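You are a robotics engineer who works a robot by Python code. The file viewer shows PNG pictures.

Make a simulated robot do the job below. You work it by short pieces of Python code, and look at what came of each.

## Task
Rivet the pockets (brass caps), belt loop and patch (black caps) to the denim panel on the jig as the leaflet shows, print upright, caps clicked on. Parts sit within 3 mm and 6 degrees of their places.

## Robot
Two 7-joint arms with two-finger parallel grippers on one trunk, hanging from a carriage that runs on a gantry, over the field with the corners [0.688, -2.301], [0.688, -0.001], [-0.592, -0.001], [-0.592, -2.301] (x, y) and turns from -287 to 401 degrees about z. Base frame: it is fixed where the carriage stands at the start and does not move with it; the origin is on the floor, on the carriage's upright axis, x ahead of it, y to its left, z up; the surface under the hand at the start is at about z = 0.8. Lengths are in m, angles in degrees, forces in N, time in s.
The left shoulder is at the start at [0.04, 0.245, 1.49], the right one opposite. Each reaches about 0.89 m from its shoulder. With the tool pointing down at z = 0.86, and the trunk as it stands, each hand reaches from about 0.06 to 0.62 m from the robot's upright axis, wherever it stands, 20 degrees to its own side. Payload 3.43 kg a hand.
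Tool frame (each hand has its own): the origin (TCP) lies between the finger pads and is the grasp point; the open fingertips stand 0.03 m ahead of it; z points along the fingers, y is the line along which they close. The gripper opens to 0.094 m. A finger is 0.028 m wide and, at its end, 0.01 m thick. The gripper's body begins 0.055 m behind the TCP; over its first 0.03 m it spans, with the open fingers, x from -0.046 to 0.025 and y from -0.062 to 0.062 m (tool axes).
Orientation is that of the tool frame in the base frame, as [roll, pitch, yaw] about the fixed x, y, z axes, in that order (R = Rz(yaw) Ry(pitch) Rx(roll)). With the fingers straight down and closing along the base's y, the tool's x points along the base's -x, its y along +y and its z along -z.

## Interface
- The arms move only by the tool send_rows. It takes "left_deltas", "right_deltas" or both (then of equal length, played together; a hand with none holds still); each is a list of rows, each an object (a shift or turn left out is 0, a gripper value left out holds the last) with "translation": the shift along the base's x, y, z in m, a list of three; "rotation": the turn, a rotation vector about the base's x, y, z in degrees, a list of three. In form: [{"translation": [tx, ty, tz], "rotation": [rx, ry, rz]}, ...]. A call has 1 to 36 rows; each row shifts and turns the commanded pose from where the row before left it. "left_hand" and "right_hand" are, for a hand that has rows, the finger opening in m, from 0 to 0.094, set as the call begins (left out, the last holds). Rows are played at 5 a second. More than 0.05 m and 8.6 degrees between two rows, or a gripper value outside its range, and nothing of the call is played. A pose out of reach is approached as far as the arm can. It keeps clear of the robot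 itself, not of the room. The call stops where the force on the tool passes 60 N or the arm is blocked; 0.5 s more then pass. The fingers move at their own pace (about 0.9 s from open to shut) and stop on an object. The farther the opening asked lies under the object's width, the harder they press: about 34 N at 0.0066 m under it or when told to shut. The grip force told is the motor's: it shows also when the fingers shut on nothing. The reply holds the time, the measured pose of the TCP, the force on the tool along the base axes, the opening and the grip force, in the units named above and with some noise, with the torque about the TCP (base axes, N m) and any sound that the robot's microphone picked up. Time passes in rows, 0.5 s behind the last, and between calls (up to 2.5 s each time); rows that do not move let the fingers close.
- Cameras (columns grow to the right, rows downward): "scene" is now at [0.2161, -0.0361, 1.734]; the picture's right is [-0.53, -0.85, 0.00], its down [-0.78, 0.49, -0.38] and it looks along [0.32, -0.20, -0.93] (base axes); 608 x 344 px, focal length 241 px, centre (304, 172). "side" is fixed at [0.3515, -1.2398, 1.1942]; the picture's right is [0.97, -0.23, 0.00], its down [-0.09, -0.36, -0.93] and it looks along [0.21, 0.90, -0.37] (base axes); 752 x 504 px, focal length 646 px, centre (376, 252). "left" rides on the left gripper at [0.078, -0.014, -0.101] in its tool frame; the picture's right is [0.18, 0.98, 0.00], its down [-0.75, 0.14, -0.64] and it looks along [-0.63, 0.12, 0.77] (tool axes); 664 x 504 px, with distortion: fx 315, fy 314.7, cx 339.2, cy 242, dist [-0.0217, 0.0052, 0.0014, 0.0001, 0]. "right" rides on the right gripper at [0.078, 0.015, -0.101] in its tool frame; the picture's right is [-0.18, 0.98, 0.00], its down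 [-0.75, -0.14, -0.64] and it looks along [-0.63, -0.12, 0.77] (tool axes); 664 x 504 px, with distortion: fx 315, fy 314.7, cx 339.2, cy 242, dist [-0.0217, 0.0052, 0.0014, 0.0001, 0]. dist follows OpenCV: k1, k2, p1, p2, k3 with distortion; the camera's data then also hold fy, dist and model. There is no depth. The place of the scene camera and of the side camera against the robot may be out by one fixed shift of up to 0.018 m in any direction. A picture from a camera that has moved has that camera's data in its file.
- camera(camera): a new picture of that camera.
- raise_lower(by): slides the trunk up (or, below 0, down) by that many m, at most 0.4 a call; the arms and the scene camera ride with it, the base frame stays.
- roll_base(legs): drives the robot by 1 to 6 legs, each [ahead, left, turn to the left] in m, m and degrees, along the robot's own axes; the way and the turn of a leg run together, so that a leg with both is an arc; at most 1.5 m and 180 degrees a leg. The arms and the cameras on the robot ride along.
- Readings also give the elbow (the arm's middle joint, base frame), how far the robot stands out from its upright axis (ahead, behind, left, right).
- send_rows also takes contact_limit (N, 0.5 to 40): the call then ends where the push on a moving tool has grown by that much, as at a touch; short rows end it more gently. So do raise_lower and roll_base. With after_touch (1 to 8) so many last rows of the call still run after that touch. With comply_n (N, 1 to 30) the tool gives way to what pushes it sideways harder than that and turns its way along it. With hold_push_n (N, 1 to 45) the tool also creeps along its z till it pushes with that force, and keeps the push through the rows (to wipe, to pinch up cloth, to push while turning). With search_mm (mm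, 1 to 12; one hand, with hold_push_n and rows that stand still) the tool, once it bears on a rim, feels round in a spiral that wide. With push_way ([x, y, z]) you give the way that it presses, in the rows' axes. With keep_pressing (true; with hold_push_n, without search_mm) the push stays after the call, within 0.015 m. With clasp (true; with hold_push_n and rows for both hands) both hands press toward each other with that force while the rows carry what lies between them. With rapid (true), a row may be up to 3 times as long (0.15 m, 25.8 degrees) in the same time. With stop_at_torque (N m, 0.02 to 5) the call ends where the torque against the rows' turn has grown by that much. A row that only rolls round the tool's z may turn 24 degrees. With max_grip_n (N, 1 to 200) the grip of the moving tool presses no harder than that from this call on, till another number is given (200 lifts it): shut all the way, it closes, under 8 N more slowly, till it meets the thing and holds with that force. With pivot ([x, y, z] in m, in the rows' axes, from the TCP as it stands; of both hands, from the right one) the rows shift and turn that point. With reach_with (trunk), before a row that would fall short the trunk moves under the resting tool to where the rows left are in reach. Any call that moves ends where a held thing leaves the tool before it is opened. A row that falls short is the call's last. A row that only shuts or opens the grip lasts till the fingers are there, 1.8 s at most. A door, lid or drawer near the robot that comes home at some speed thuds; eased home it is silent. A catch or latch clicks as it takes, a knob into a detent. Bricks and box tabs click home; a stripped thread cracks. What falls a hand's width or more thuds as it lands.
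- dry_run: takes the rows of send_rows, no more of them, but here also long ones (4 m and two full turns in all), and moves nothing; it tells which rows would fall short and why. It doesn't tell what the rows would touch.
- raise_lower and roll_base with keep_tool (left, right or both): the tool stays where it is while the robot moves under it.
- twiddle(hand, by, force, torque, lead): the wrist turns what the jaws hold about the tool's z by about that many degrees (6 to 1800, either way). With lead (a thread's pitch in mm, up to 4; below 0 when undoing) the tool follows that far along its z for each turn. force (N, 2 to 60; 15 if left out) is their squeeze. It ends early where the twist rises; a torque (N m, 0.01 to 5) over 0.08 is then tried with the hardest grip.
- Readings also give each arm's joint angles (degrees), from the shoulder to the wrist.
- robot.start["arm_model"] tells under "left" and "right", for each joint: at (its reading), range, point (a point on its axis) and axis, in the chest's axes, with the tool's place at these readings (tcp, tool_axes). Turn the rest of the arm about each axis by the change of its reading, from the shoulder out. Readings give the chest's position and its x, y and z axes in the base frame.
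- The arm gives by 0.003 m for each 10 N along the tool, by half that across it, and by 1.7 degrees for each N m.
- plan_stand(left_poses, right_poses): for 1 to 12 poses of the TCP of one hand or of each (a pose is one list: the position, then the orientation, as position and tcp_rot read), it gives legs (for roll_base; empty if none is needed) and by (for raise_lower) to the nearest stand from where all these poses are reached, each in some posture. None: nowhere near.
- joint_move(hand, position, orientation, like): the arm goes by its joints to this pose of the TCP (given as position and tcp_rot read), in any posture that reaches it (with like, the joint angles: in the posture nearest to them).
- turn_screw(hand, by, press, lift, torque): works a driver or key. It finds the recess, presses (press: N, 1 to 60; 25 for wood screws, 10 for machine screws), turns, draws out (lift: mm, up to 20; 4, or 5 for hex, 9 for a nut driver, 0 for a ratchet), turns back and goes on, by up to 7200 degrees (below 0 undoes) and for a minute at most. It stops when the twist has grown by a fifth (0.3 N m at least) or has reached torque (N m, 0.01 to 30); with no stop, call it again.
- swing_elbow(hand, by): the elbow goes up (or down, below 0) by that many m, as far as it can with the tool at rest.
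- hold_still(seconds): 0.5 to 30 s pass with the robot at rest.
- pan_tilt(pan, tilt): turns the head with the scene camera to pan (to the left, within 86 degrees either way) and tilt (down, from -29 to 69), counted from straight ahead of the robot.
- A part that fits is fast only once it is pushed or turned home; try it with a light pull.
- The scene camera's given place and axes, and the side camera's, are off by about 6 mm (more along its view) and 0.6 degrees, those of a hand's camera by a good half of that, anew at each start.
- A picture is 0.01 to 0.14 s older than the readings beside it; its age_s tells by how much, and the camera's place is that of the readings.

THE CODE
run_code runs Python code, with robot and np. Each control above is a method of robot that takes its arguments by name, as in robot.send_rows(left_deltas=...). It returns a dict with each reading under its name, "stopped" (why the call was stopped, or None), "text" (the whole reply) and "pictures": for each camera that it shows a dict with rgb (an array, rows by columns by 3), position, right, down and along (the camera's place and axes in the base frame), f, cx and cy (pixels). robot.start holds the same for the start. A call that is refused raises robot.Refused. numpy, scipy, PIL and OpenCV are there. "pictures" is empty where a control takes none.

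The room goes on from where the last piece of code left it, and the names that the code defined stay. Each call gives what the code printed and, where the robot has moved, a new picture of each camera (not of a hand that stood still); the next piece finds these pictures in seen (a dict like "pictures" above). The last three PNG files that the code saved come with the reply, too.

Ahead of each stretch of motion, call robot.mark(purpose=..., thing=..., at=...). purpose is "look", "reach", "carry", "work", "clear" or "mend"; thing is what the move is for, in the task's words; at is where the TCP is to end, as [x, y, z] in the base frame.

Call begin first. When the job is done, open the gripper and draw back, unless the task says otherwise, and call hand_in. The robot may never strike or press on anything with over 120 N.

Request:
begin()

```text
The code runs in /workdir/runs/start0.
time_s: 0.0
left_position: [0.4624, -0.0197, 1.1176]
left_tcp_rot: [-179.9, 0.0, 180.0]
left_wrist_force: [0.0, -0.2, -0.8]
left_wrist_torque: [0.03, -0.03, -0.05]
left_gripper_width: 0.0939
left_grasp_force: 0.1
left_joint angles: [20.3, -9.8, -33.4, 92.0, 8.1, -114.4, 27.2]
left_elbow: [0.1785, 0.1748, 1.1881]
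right_position: [0.4285, -0.4654, 1.0793]
right_tcp_rot: [-180.0, 0.0, -180.0]
right_wrist_force: [0.7, -0.9, -0.2]
right_wrist_torque: [0.03, 0.02, -0.01]
right_gripper_width: 0.0939
right_grasp_force: 0.0
right_joint angles: [41.2, 66.2, -50.1, 89.9, -83.6, -17.7, 106.1]
right_elbow: [0.1584, -0.5488, 1.3881]
trunk travel left (down, up): [-0.643, 0.138]
robot x, y, heading: [-0.0036, 0.0001, -0.0]
stands out: [0.515, 0.094, 0.312, 0.62]
chest position: [-0.0004, -0.0007, 1.4911]
chest axes: [[1.0, 0.0, 0.0], [0.0, 1.0, 0.0], [0.0, 0.0, 1.0]]
head pan, tilt: [-32.3, 67.7]
at 0 s; pictures: scene, right, left, side
```

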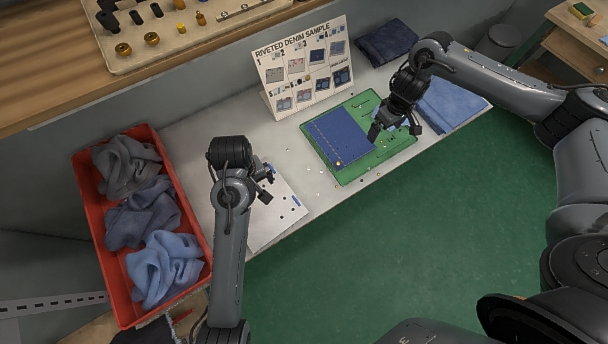

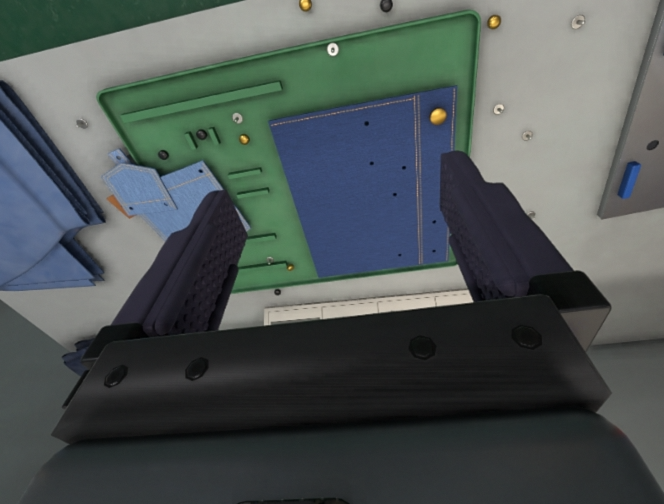

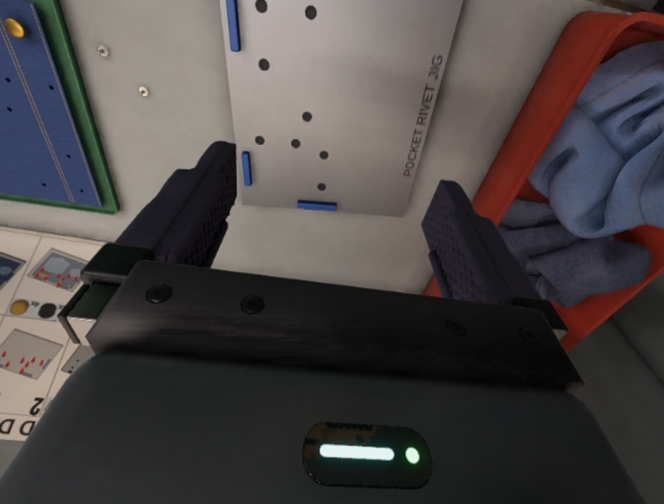

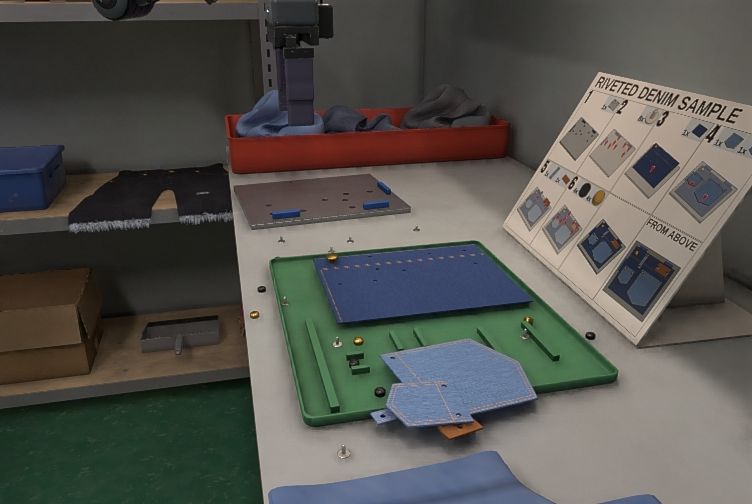

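```python
from PIL import Image
import cv2, os
print(os.getcwd())
print(robot.start.keys())
P=robot.start['pictures']
for k,v in P.items():
    print(k,{a:(b if a!='rgb' else b.shape) for a,b in v.items()})
    Image.fromarray(v['rgb']).save(f'start_{k}.png')
def crop(img,x0,y0,x1,y1,s,name):
    im=Image.fromarray(img).crop((x0,y0,x1,y1)).resize((int((x1-x0)*s),int((y1-y0)*s)),Image.BICUBIC); im.save(name)
crop(P['side']['rgb'],490,60,752,350,4,'a.png')
crop(P['scene']['rgb'],240,0,400,130,7,'b.png')
crop(P['side']['rgb'],220,160,640,480,3,'c.png')
print(robot.start['arm_model'])
```

```text
/workdir/runs/start0
dict_keys(['stopped', 'text', 'time_s', 'left_position', 'left_tcp_rot', 'left_wrist_force', 'left_wrist_torque', 'left_gripper_width', 'left_grasp_force', 'left_joint angles', 'left_elbow', 'right_position', 'right_tcp_rot', 'right_wrist_force', 'right_wrist_torque', 'right_gripper_width', 'right_grasp_force', 'right_joint angles', 'right_elbow', 'trunk travel left (down, up)', 'robot x, y, heading', 'stands out', 'chest position', 'chest axes', 'head pan, tilt', 'pictures', 'arm_model'])
scene {'position': array([ 0.2161, -0.0361,  1.734 ]), 'right': array([-0.5342, -0.8454,  0.    ]), 'down': array([-0.782 ,  0.4941, -0.3799]), 'along': array([ 0.3211, -0.2029, -0.925 ]), 'f': 240.6, 'cx': 304.0, 'cy': 172.0, 'age_s': 0.023, 'rgb': (344, 608, 3)}
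right {'position': array([ 0.3523, -0.4523,  1.1799]), 'right': array([ 0.1831,  0.9831, -0.0011]), 'down': array([ 0.7542, -0.1398,  0.6416]), 'along': array([ 0.6306, -0.1183, -0.7669]), 'f': 315.0, 'cx': 339.2, 'cy': 242.0, 'fy': 314.7, 'dist': array([-0.0217,  0.0052,  0.0014,  0.0001,  0.    ]), 'model': 'radial', 'age_s': 0.045, 'rgb': (504, 664, 3)}
left {'position': array([ 0.3867, -0.0347,  1.219 ]), 'right': array([-0.1837,  0.983 ,  0.0016]), 'down': array([0.7539, 0.1398, 0.6419]), 'along': array([ 0.6308,  0.1192, -0.7667]), 'f': 315.0, 'cx': 339.2, 'cy': 242.0, 'fy': 314.7, 'dist': array([-0.0217,  0.0052,  0.0014,  0.0001,  0.    ]), 'model': 'radial', 'age_s': 0.036, 'rgb': (504, 664, 3)}
side {'position': array([ 0.3515, -1.2398,  1.1942]), 'right': array([ 0.9732, -0.2301,  0.    ]), 'down': array([-0.0856, -0.3621, -0.9282]), 'along': array([ 0.2136,  0.9033, -0.3721]), 'f': 646.0, 'cx': 376.0, 'cy': 252.0, 'age_s': 0.088, 'rgb': (504, 752, 3)}
{'left': {'at': [20.28, -9.78, -33.43, 92.0, 8.07, -114.39, 27.18], 'range': [[-66.0, 170.0], [-23.0, 147.0], [-147.0, 147.0], [2.0, 144.0], [-84.0, 84.0], [-115.0, 115.0], [-172.0, 172.0]], 'point': [[0.04, 0.1732, 0.0], [0.04, 0.2462, 0.0], [0.0747, 0.2289, -0.0939], [0.1792, 0.1716, -0.3014], [0.3996, 0.0138, -0.2141], [0.4629, -0.0187, -0.1818], [0.4629, -0.0187, -0.2368]], 'axis': [[0.0, -1.0, 0.0], [0.938, 0.0, 0.3466], [-0.3416, 0.1699, 0.9244], [-0.5659, -0.8224, -0.058], [-0.3675, 0.1887, 0.9107], [-0.4567, -0.8896, 0.0], [-0.0001, 0.0001, 1.0]], 'slides': [False, False, False, False, False, False, False], 'tcp': [0.4629, -0.0187, -0.3718], 'tool_axes': [[-1.0, -0.0001, -0.0001], [-0.0001, 1.0, -0.0001], [0.0001, -0.0001, -1.0]]}, 'right': {'at': [41.18, 66.18, -50.06, 89.86, -83.65, -17.72, 106.09], 'range':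 [[-66.0, 170.0], [-23.0, 147.0], [-147.0, 147.0], [2.0, 144.0], [-84.0, 84.0], [-115.0, 115.0], [-172.0, 172.0]], 'point': [[0.04, -0.1732, 0.0], [0.04, -0.2462, 0.0], [0.067, -0.3392, -0.0309], [0.1597, -0.5464, -0.1063], [0.4356, -0.488, -0.1457], [0.4289, -0.4652, -0.2202], [0.4289, -0.4653, -0.2752]], 'axis': [[0.0, -1.0, 0.0], [-0.7526, 0.0, -0.6584], [0.2659, -0.9148, -0.304], [0.1904, -0.2593, 0.9468], [0.2637, -0.9155, -0.3037], [0.9609, 0.2769, -0.0006], [-0.0004, -0.0007, -1.0]], 'slides': [False, False, False, False, False, False, False], 'tcp': [0.4289, -0.4654, -0.4102], 'tool_axes': [[-1.0, 0.0002, 0.0004], [0.0002, 1.0, -0.0007], [-0.0004, -0.0007, -1.0]]}}
at 0 s; pictures: a.png, b.png, c.png
```

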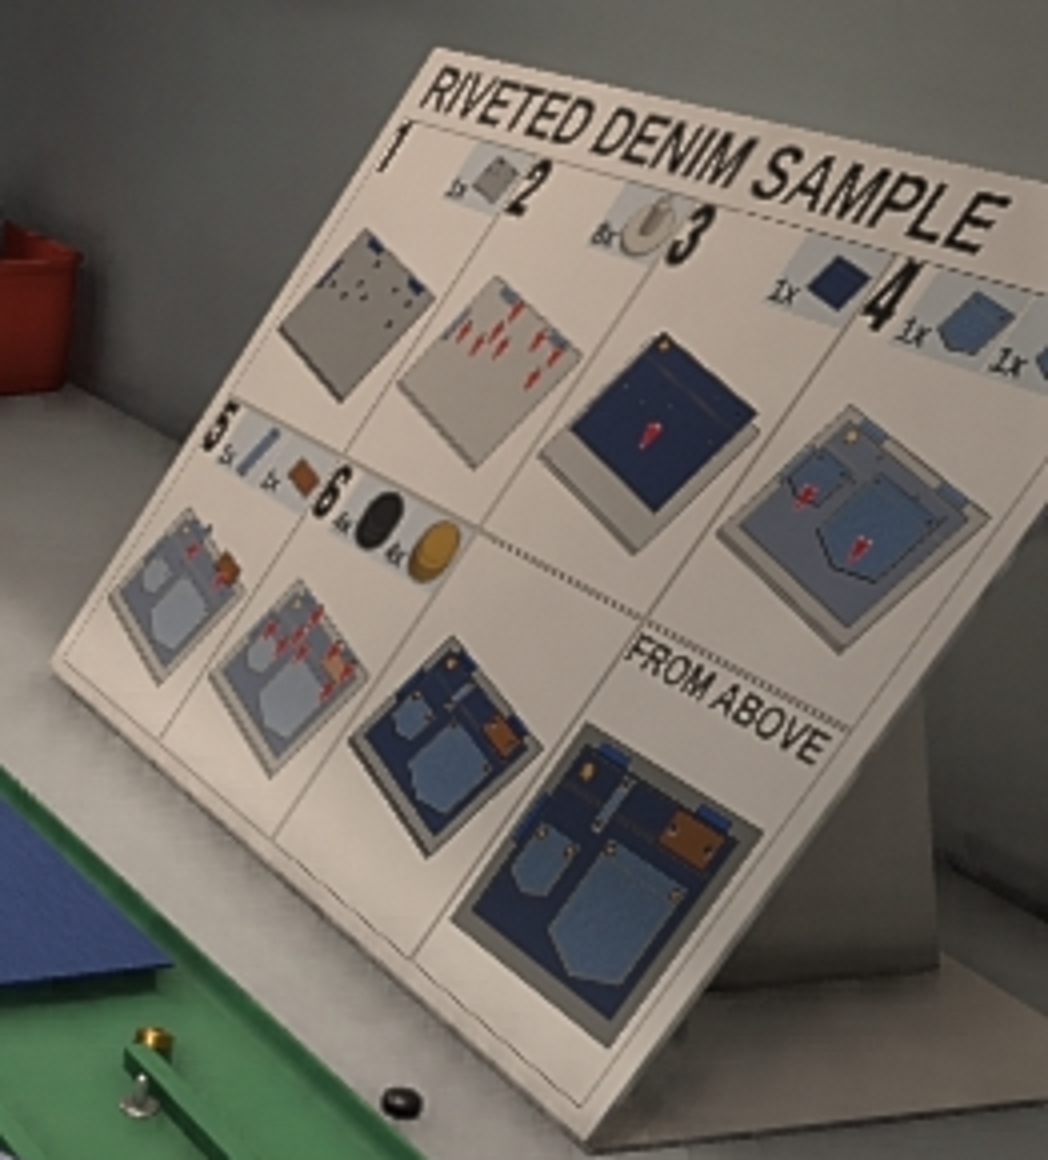

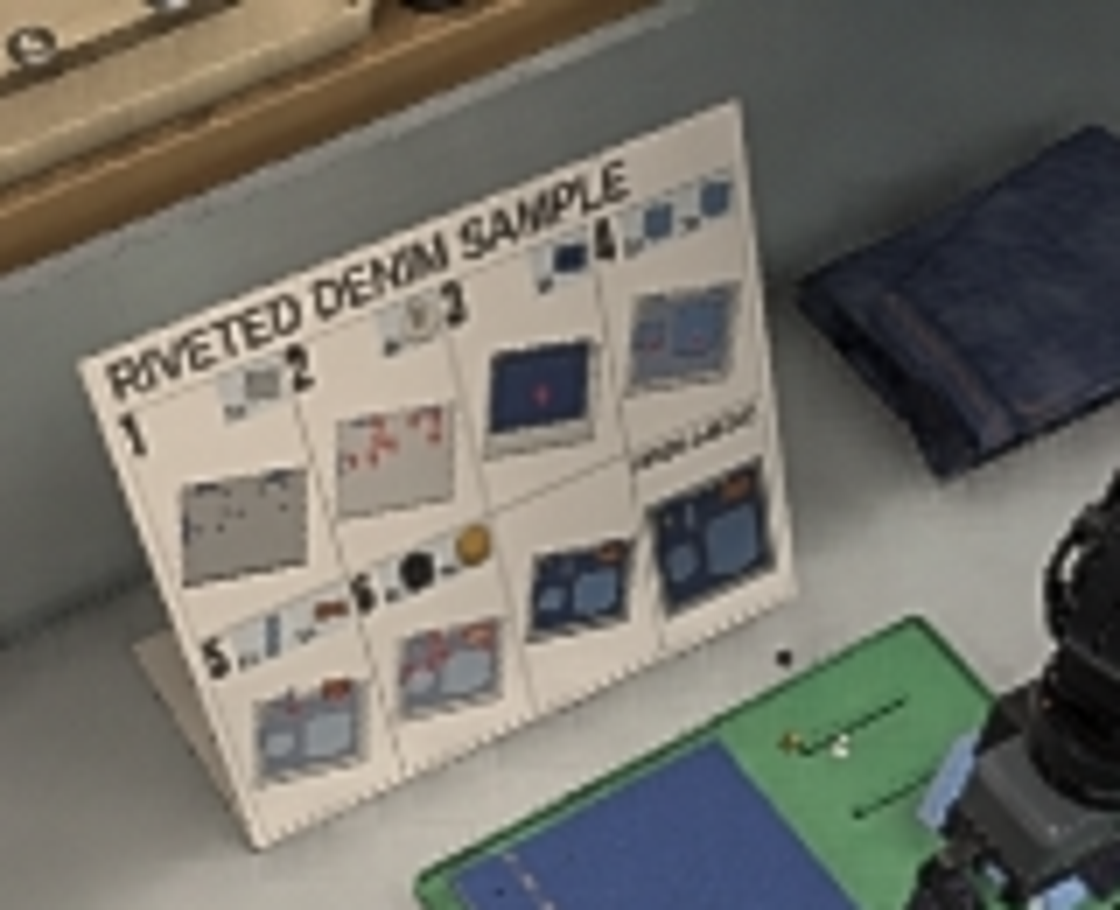

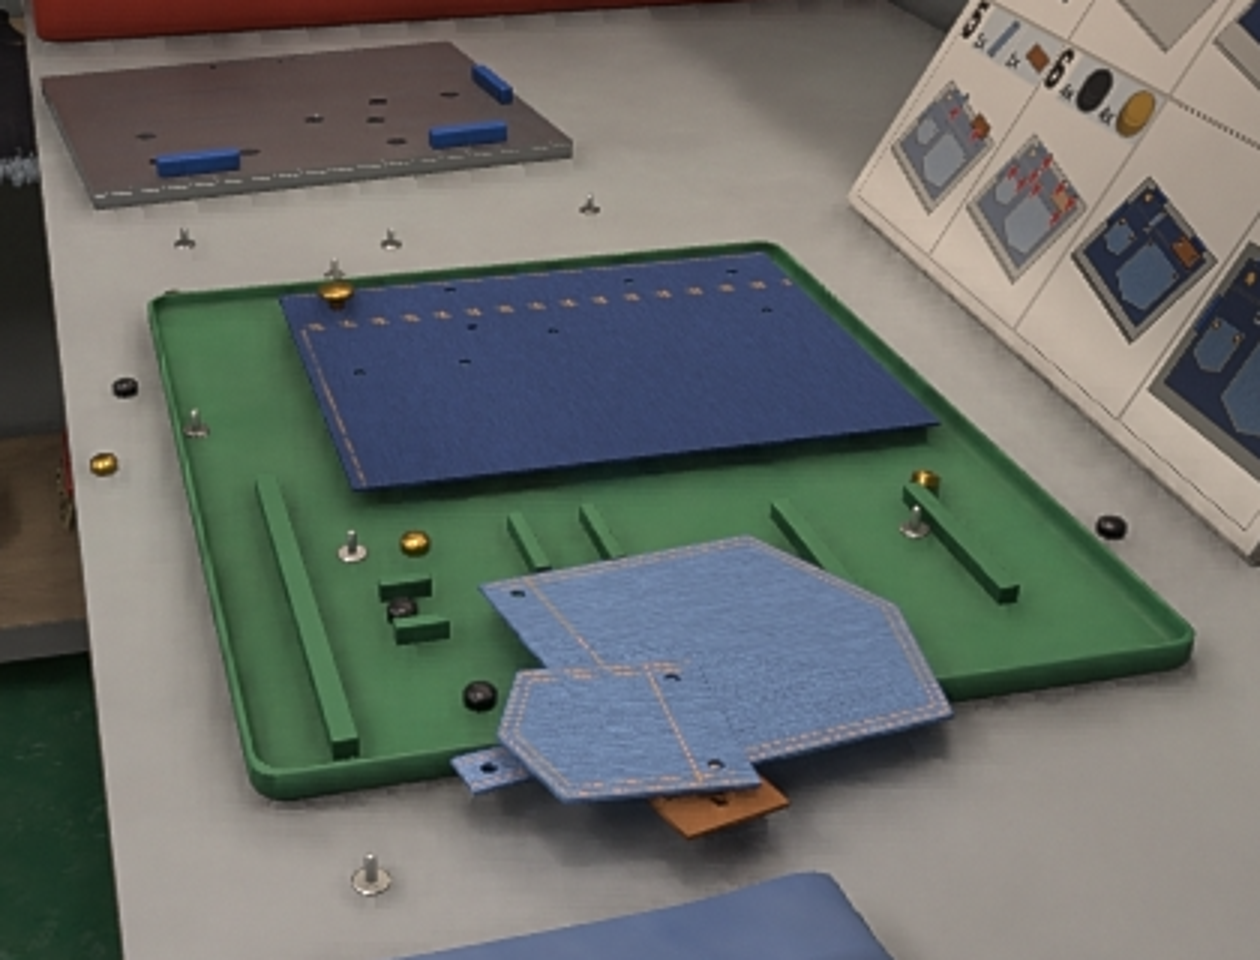

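```python
from scipy.spatial.transform import Rotation as Rot
def ray(c,u,v):
    if 'dist' in c:
        K=np.array([[c['f'],0,c['cx']],[0,c['fy'],c['cy']],[0,0,1.]])
        x,y=cv2.undistortPoints(np.array([[[u,v]]],float),K,np.array(c['dist'],float))[0,0]
    else:
        x,y=(u-c['cx'])/c['f'],(v-c['cy'])/c['f']
    d=x*np.array(c['right'])+y*np.array(c['down'])+np.array(c['along'])
    return np.array(c['position']),d/np.linalg.norm(d)
def onz(c,u,v,z):
    o,d=ray(c,u,v); return o+d*(z-o[2])/d[2]
def proj(c,p):
    p=np.atleast_2d(np.array(p,float))-np.array(c['position'])
    X=p@np.array(c['right']);Y=p@np.array(c['down']);Z=p@np.array(c['along'])
    x=X/Z;y=Y/Z
    if 'dist' in c:
        k1,k2,p1,p2,k3=c['dist'];r2=x*x+y*y;g=1+k1*r2+k2*r2*r2+k3*r2**3
        x,y=x*g+2*p1*x*y+p2*(r2+2*x*x), y*g+p1*(r2+2*y*y)+2*p2*x*y
        return np.stack([c['f']*x+c['cx'],c['fy']*y+c['cy']],-1)
    return np.stack([c['f']*x+c['cx'],c['f']*y+c['cy']],-1)
def tri(obs):
    A=np.zeros((3,3));b=np.zeros(3)
    for c,u,v in obs:
        o,d=ray(c,u,v);M=np.eye(3)-np.outer(d,d);A+=M;b+=M@o
    p=np.linalg.solve(A,b)
    return p,[float(np.linalg.norm(np.cross(p-ray(c,u,v)[0],ray(c,u,v)[1]))) for c,u,v in obs]
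from PIL import ImageDraw
def ortho(c,x0,x1,y0,y1,z,res,name=None,grid=0.02):
    # picture: up=+x, left=+y
    xs=np.arange(x1,x0,-res);ys=np.arange(y1,y0,-res)
    X,Y=np.meshgrid(xs,ys,indexing='ij')
    uv=proj(c,np.stack([X.ravel(),Y.ravel(),np.full(X.size,z)],-1)).reshape(X.shape+(2,)).astype(np.float32)
    im=cv2.remap(c['rgb'],uv[...,0],uv[...,1],cv2.INTER_CUBIC)
    if name:
        I=Image.fromarray(im);D=ImageDraw.Draw(I)
        if grid:
            for x in np.arange(np.ceil(x0/grid)*grid,x1,grid):
                r=(x1-x)/res;D.line([(0,r),(8,r)],fill=(255,255,0));D.text((10,r-5),f'{x:.3f}',fill=(255,255,0))
                for y in np.arange(np.ceil(y0/grid)*grid,y1,grid):
                    q=(y1-y)/res;D.point([(q,r),(q+1,r),(q-1,r),(q,r+1),(q,r-1)],fill=(255,0,0))
            for y in np.arange(np.ceil(y0/grid)*grid,y1,grid):
                q=(y1-y)/res;D.line([(q,0),(q,8)],fill=(255,255,0));D.text((q-15,10),f'{y:.3f}',fill=(255,255,0))
        I.save(name)
    return im
crop(P['right']['rgb'],60,0,360,310,4,'a.png')
crop(P['right']['rgb'],340,0,664,310,4,'b.png')
crop(P['left']['rgb'],0,0,480,240,3,'c.png')
```

```text
at 0 s; pictures: a.png, b.png, c.png
```

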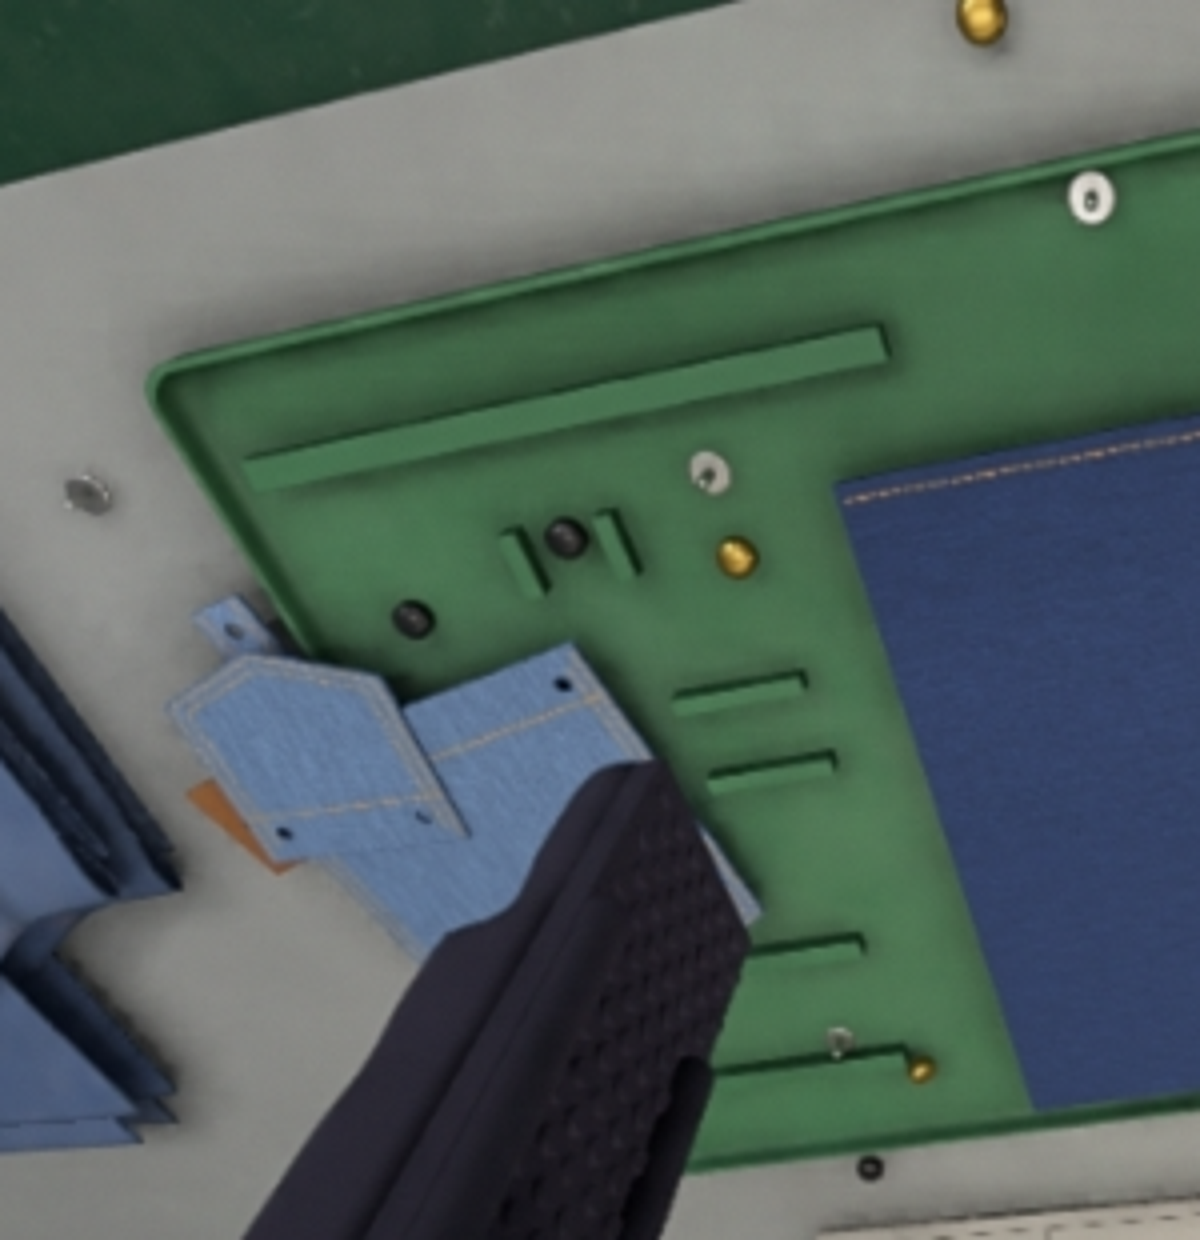

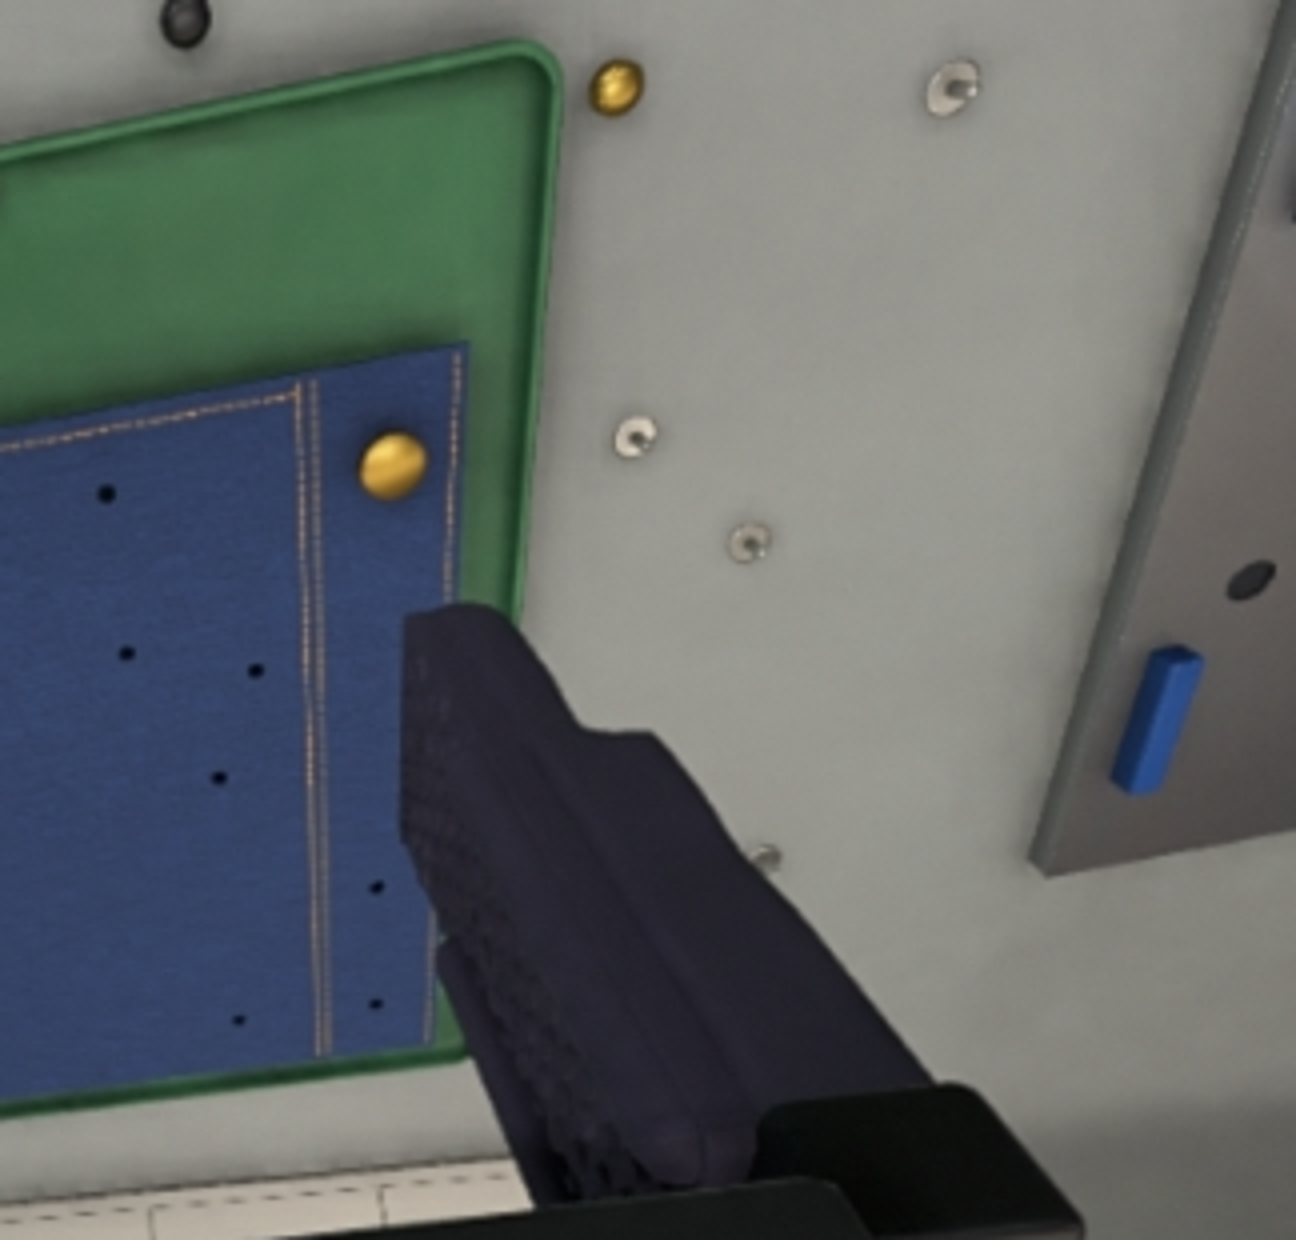

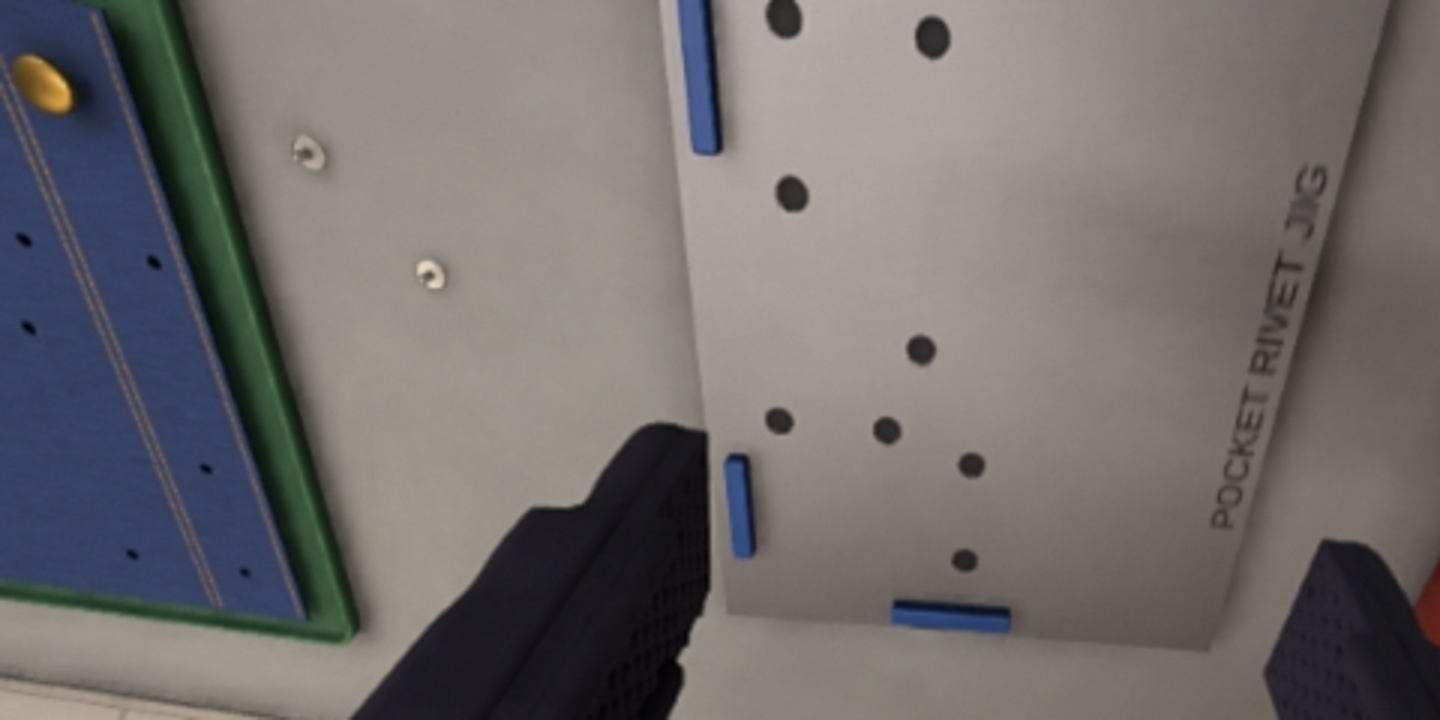

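```python
R_,L_,S_,C_=P['right'],P['left'],P['side'],P['scene']
def rb(x,y): return (R_,340+x/4,y/4)
def ra(x,y): return (R_,60+x/4,y/4)
def lc(x,y): return (L_,x/3,y/3)
def sc(x,y): return (S_,220+x/3,160+y/3)
def fx(o): return (o[0],o[1]-0.5,o[2]-0.5)
for n,obs in dict(
 postA=[rb(635,437),lc(308,153),sc(335,277)],
 postB=[rb(749,543),lc(430,274),sc(391,243)],
 button=[rb(392,465),lc(43,84),sc(337,291)],
 h1=[rb(255,670),lc(24,240),sc(472,327)],
 h2=[rb(219,778),lc(28,328),sc(553,330)],
 h3=[rb(377,887),lc(205,468),sc(628,281)],
 h4=[rb(376,1003),lc(245,572),sc(732,271)],
 h5=[rb(239,1019),lc(132,554),sc(767,310)],
 jh=[rb(1251,580),lc(779,420),sc(397,141)],
 ).items():
    obs=[fx(o) for o in obs]
    print(n,np.round(tri(obs[:2])[0],4),np.round(tri(obs[:2])[1],4),np.round(tri(obs)[0],4),np.round(tri(obs)[1],4))
```

```text
postA [ 0.4961 -0.2922  0.803 ] [0.0012 0.0012] [ 0.4975 -0.2916  0.8074] [0.0027 0.004  0.0057]
postB [ 0.534  -0.2541  0.8039] [0.0015 0.0015] [ 0.5352 -0.2537  0.8088] [0.0028 0.0046 0.0062]
button [ 0.4844 -0.3664  0.823 ] [0.0011 0.0011] [ 0.4859 -0.365   0.8288] [0.0035 0.0046 0.0067]
h1 [ 0.545  -0.4062  0.8134] [0.0013 0.0013] [ 0.5455 -0.4043  0.8197] [0.0034 0.0047 0.0065]
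h2 [ 0.5819 -0.4204  0.8141] [0.0016 0.0016] [ 0.5822 -0.4185  0.8202] [0.0031 0.005  0.0067]
h3 [ 0.6361 -0.3682  0.8152] [0.002 0.002] [ 0.6364 -0.3672  0.8203] [0.0025 0.0053 0.0065]
h4 [ 0.6921 -0.3683  0.8152] [0.0021 0.0021] [ 0.6923 -0.3674  0.8203] [0.0023 0.0056 0.007 ]
h5 [ 0.6913 -0.4208  0.8148] [0.0021 0.0021] [ 0.6913 -0.4194  0.82  ] [0.0024 0.0055 0.0068]
jh [ 0.566  -0.1081  0.8165] [0.0017 0.0017] [ 0.5676 -0.1085  0.8203] [0.0022 0.0048 0.0063]
at 0 s; pictures: none, as the robot has not moved
```

```python
ortho(R_,0.33,0.78,-0.72,-0.17,0.803,0.0005,'a.png')
ortho(L_,0.33,0.75,-0.35,0.15,0.812,0.0005,'b.png')
ortho(C_,0.25,0.9,-0.85,0.25,0.803,0.001,'c.png',grid=0.05)
```

```text
at 0 s; pictures: a.png, b.png, c.png
```

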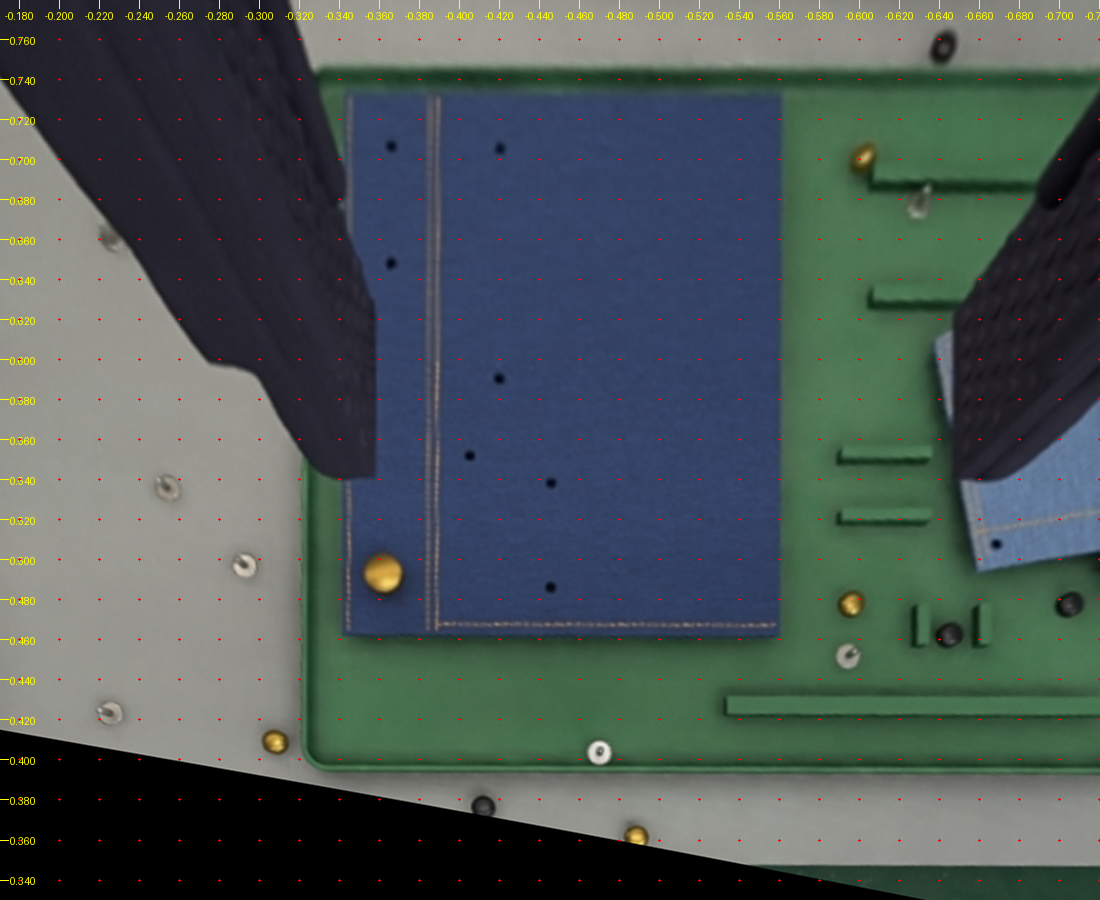

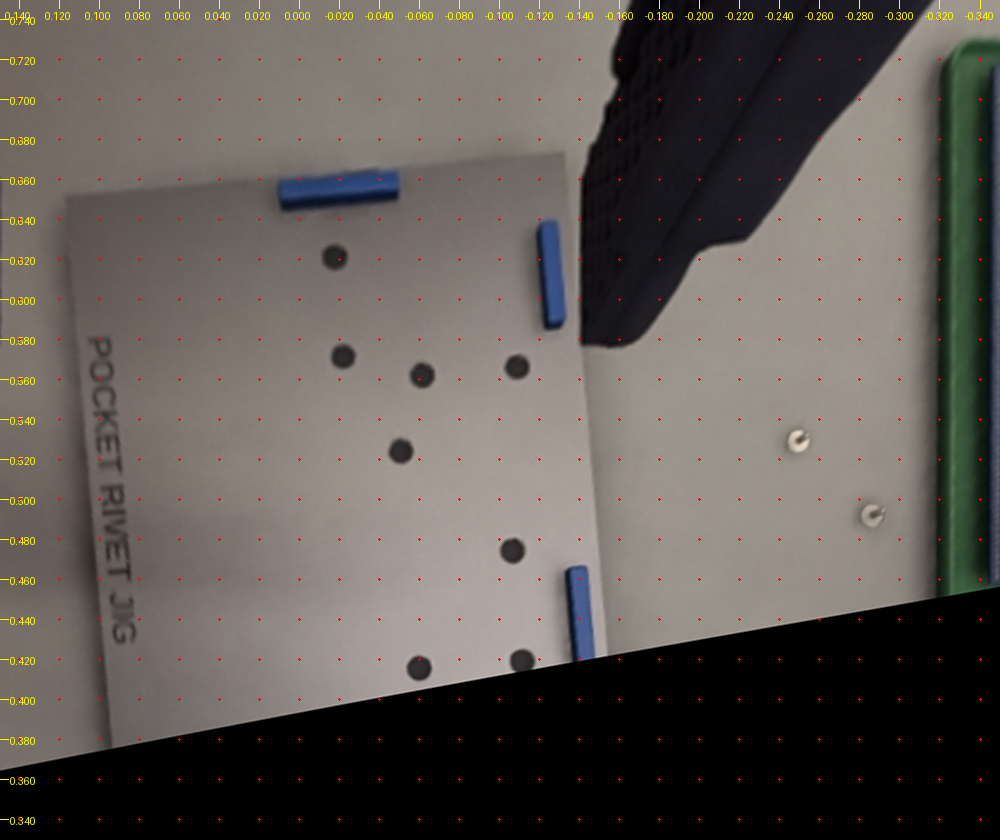

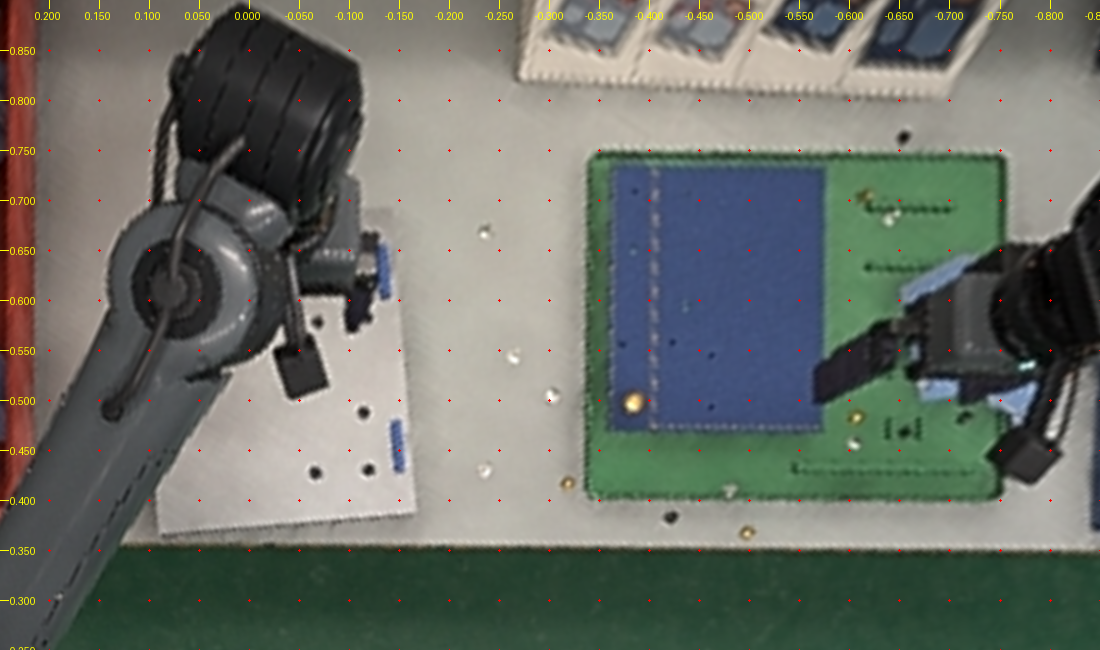

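```python
def avg(cam,n=8):
    ims=[];
    for i in range(n):
        r=robot.camera(camera=cam); c=r['pictures'][cam]; ims.append(c['rgb'].astype(np.float32))
    c=dict(c); c['rgb']=np.clip(np.mean(ims,0)+0.5,0,255).astype(np.uint8); return c,r
S2,r=avg('side',8)
print(r['text'])
R2,r=avg('right',6)
print(R2['position'],R_['position'],R2['along'],R_['along'])
# rectify leaflet
src=np.float32([[490+435/4,60+47/4],[490+1048/4+30,60+182/4+7],[490+590/4,60+1148/4],[490+50/4,60+662/4]])
dst=np.float32([[0,0],[1400,0],[1400,1000],[0,1000]])
H=cv2.getPerspectiveTransform(src,dst)
Image.fromarray(cv2.warpPerspective(S2['rgb'],H,(1400,1000),flags=cv2.INTER_CUBIC)).save('a.png')
crop(S2['rgb'],330,320,560,470,6,'b.png')
crop(S2['rgb'],225,160,435,270,7,'c.png')
```

```text
taken
[ 0.3523 -0.4523  1.1799] [ 0.3523 -0.4523  1.1799] [ 0.6306 -0.1183 -0.7669] [ 0.6306 -0.1183 -0.7669]
at 0 s; pictures: a.png, b.png, c.png
```

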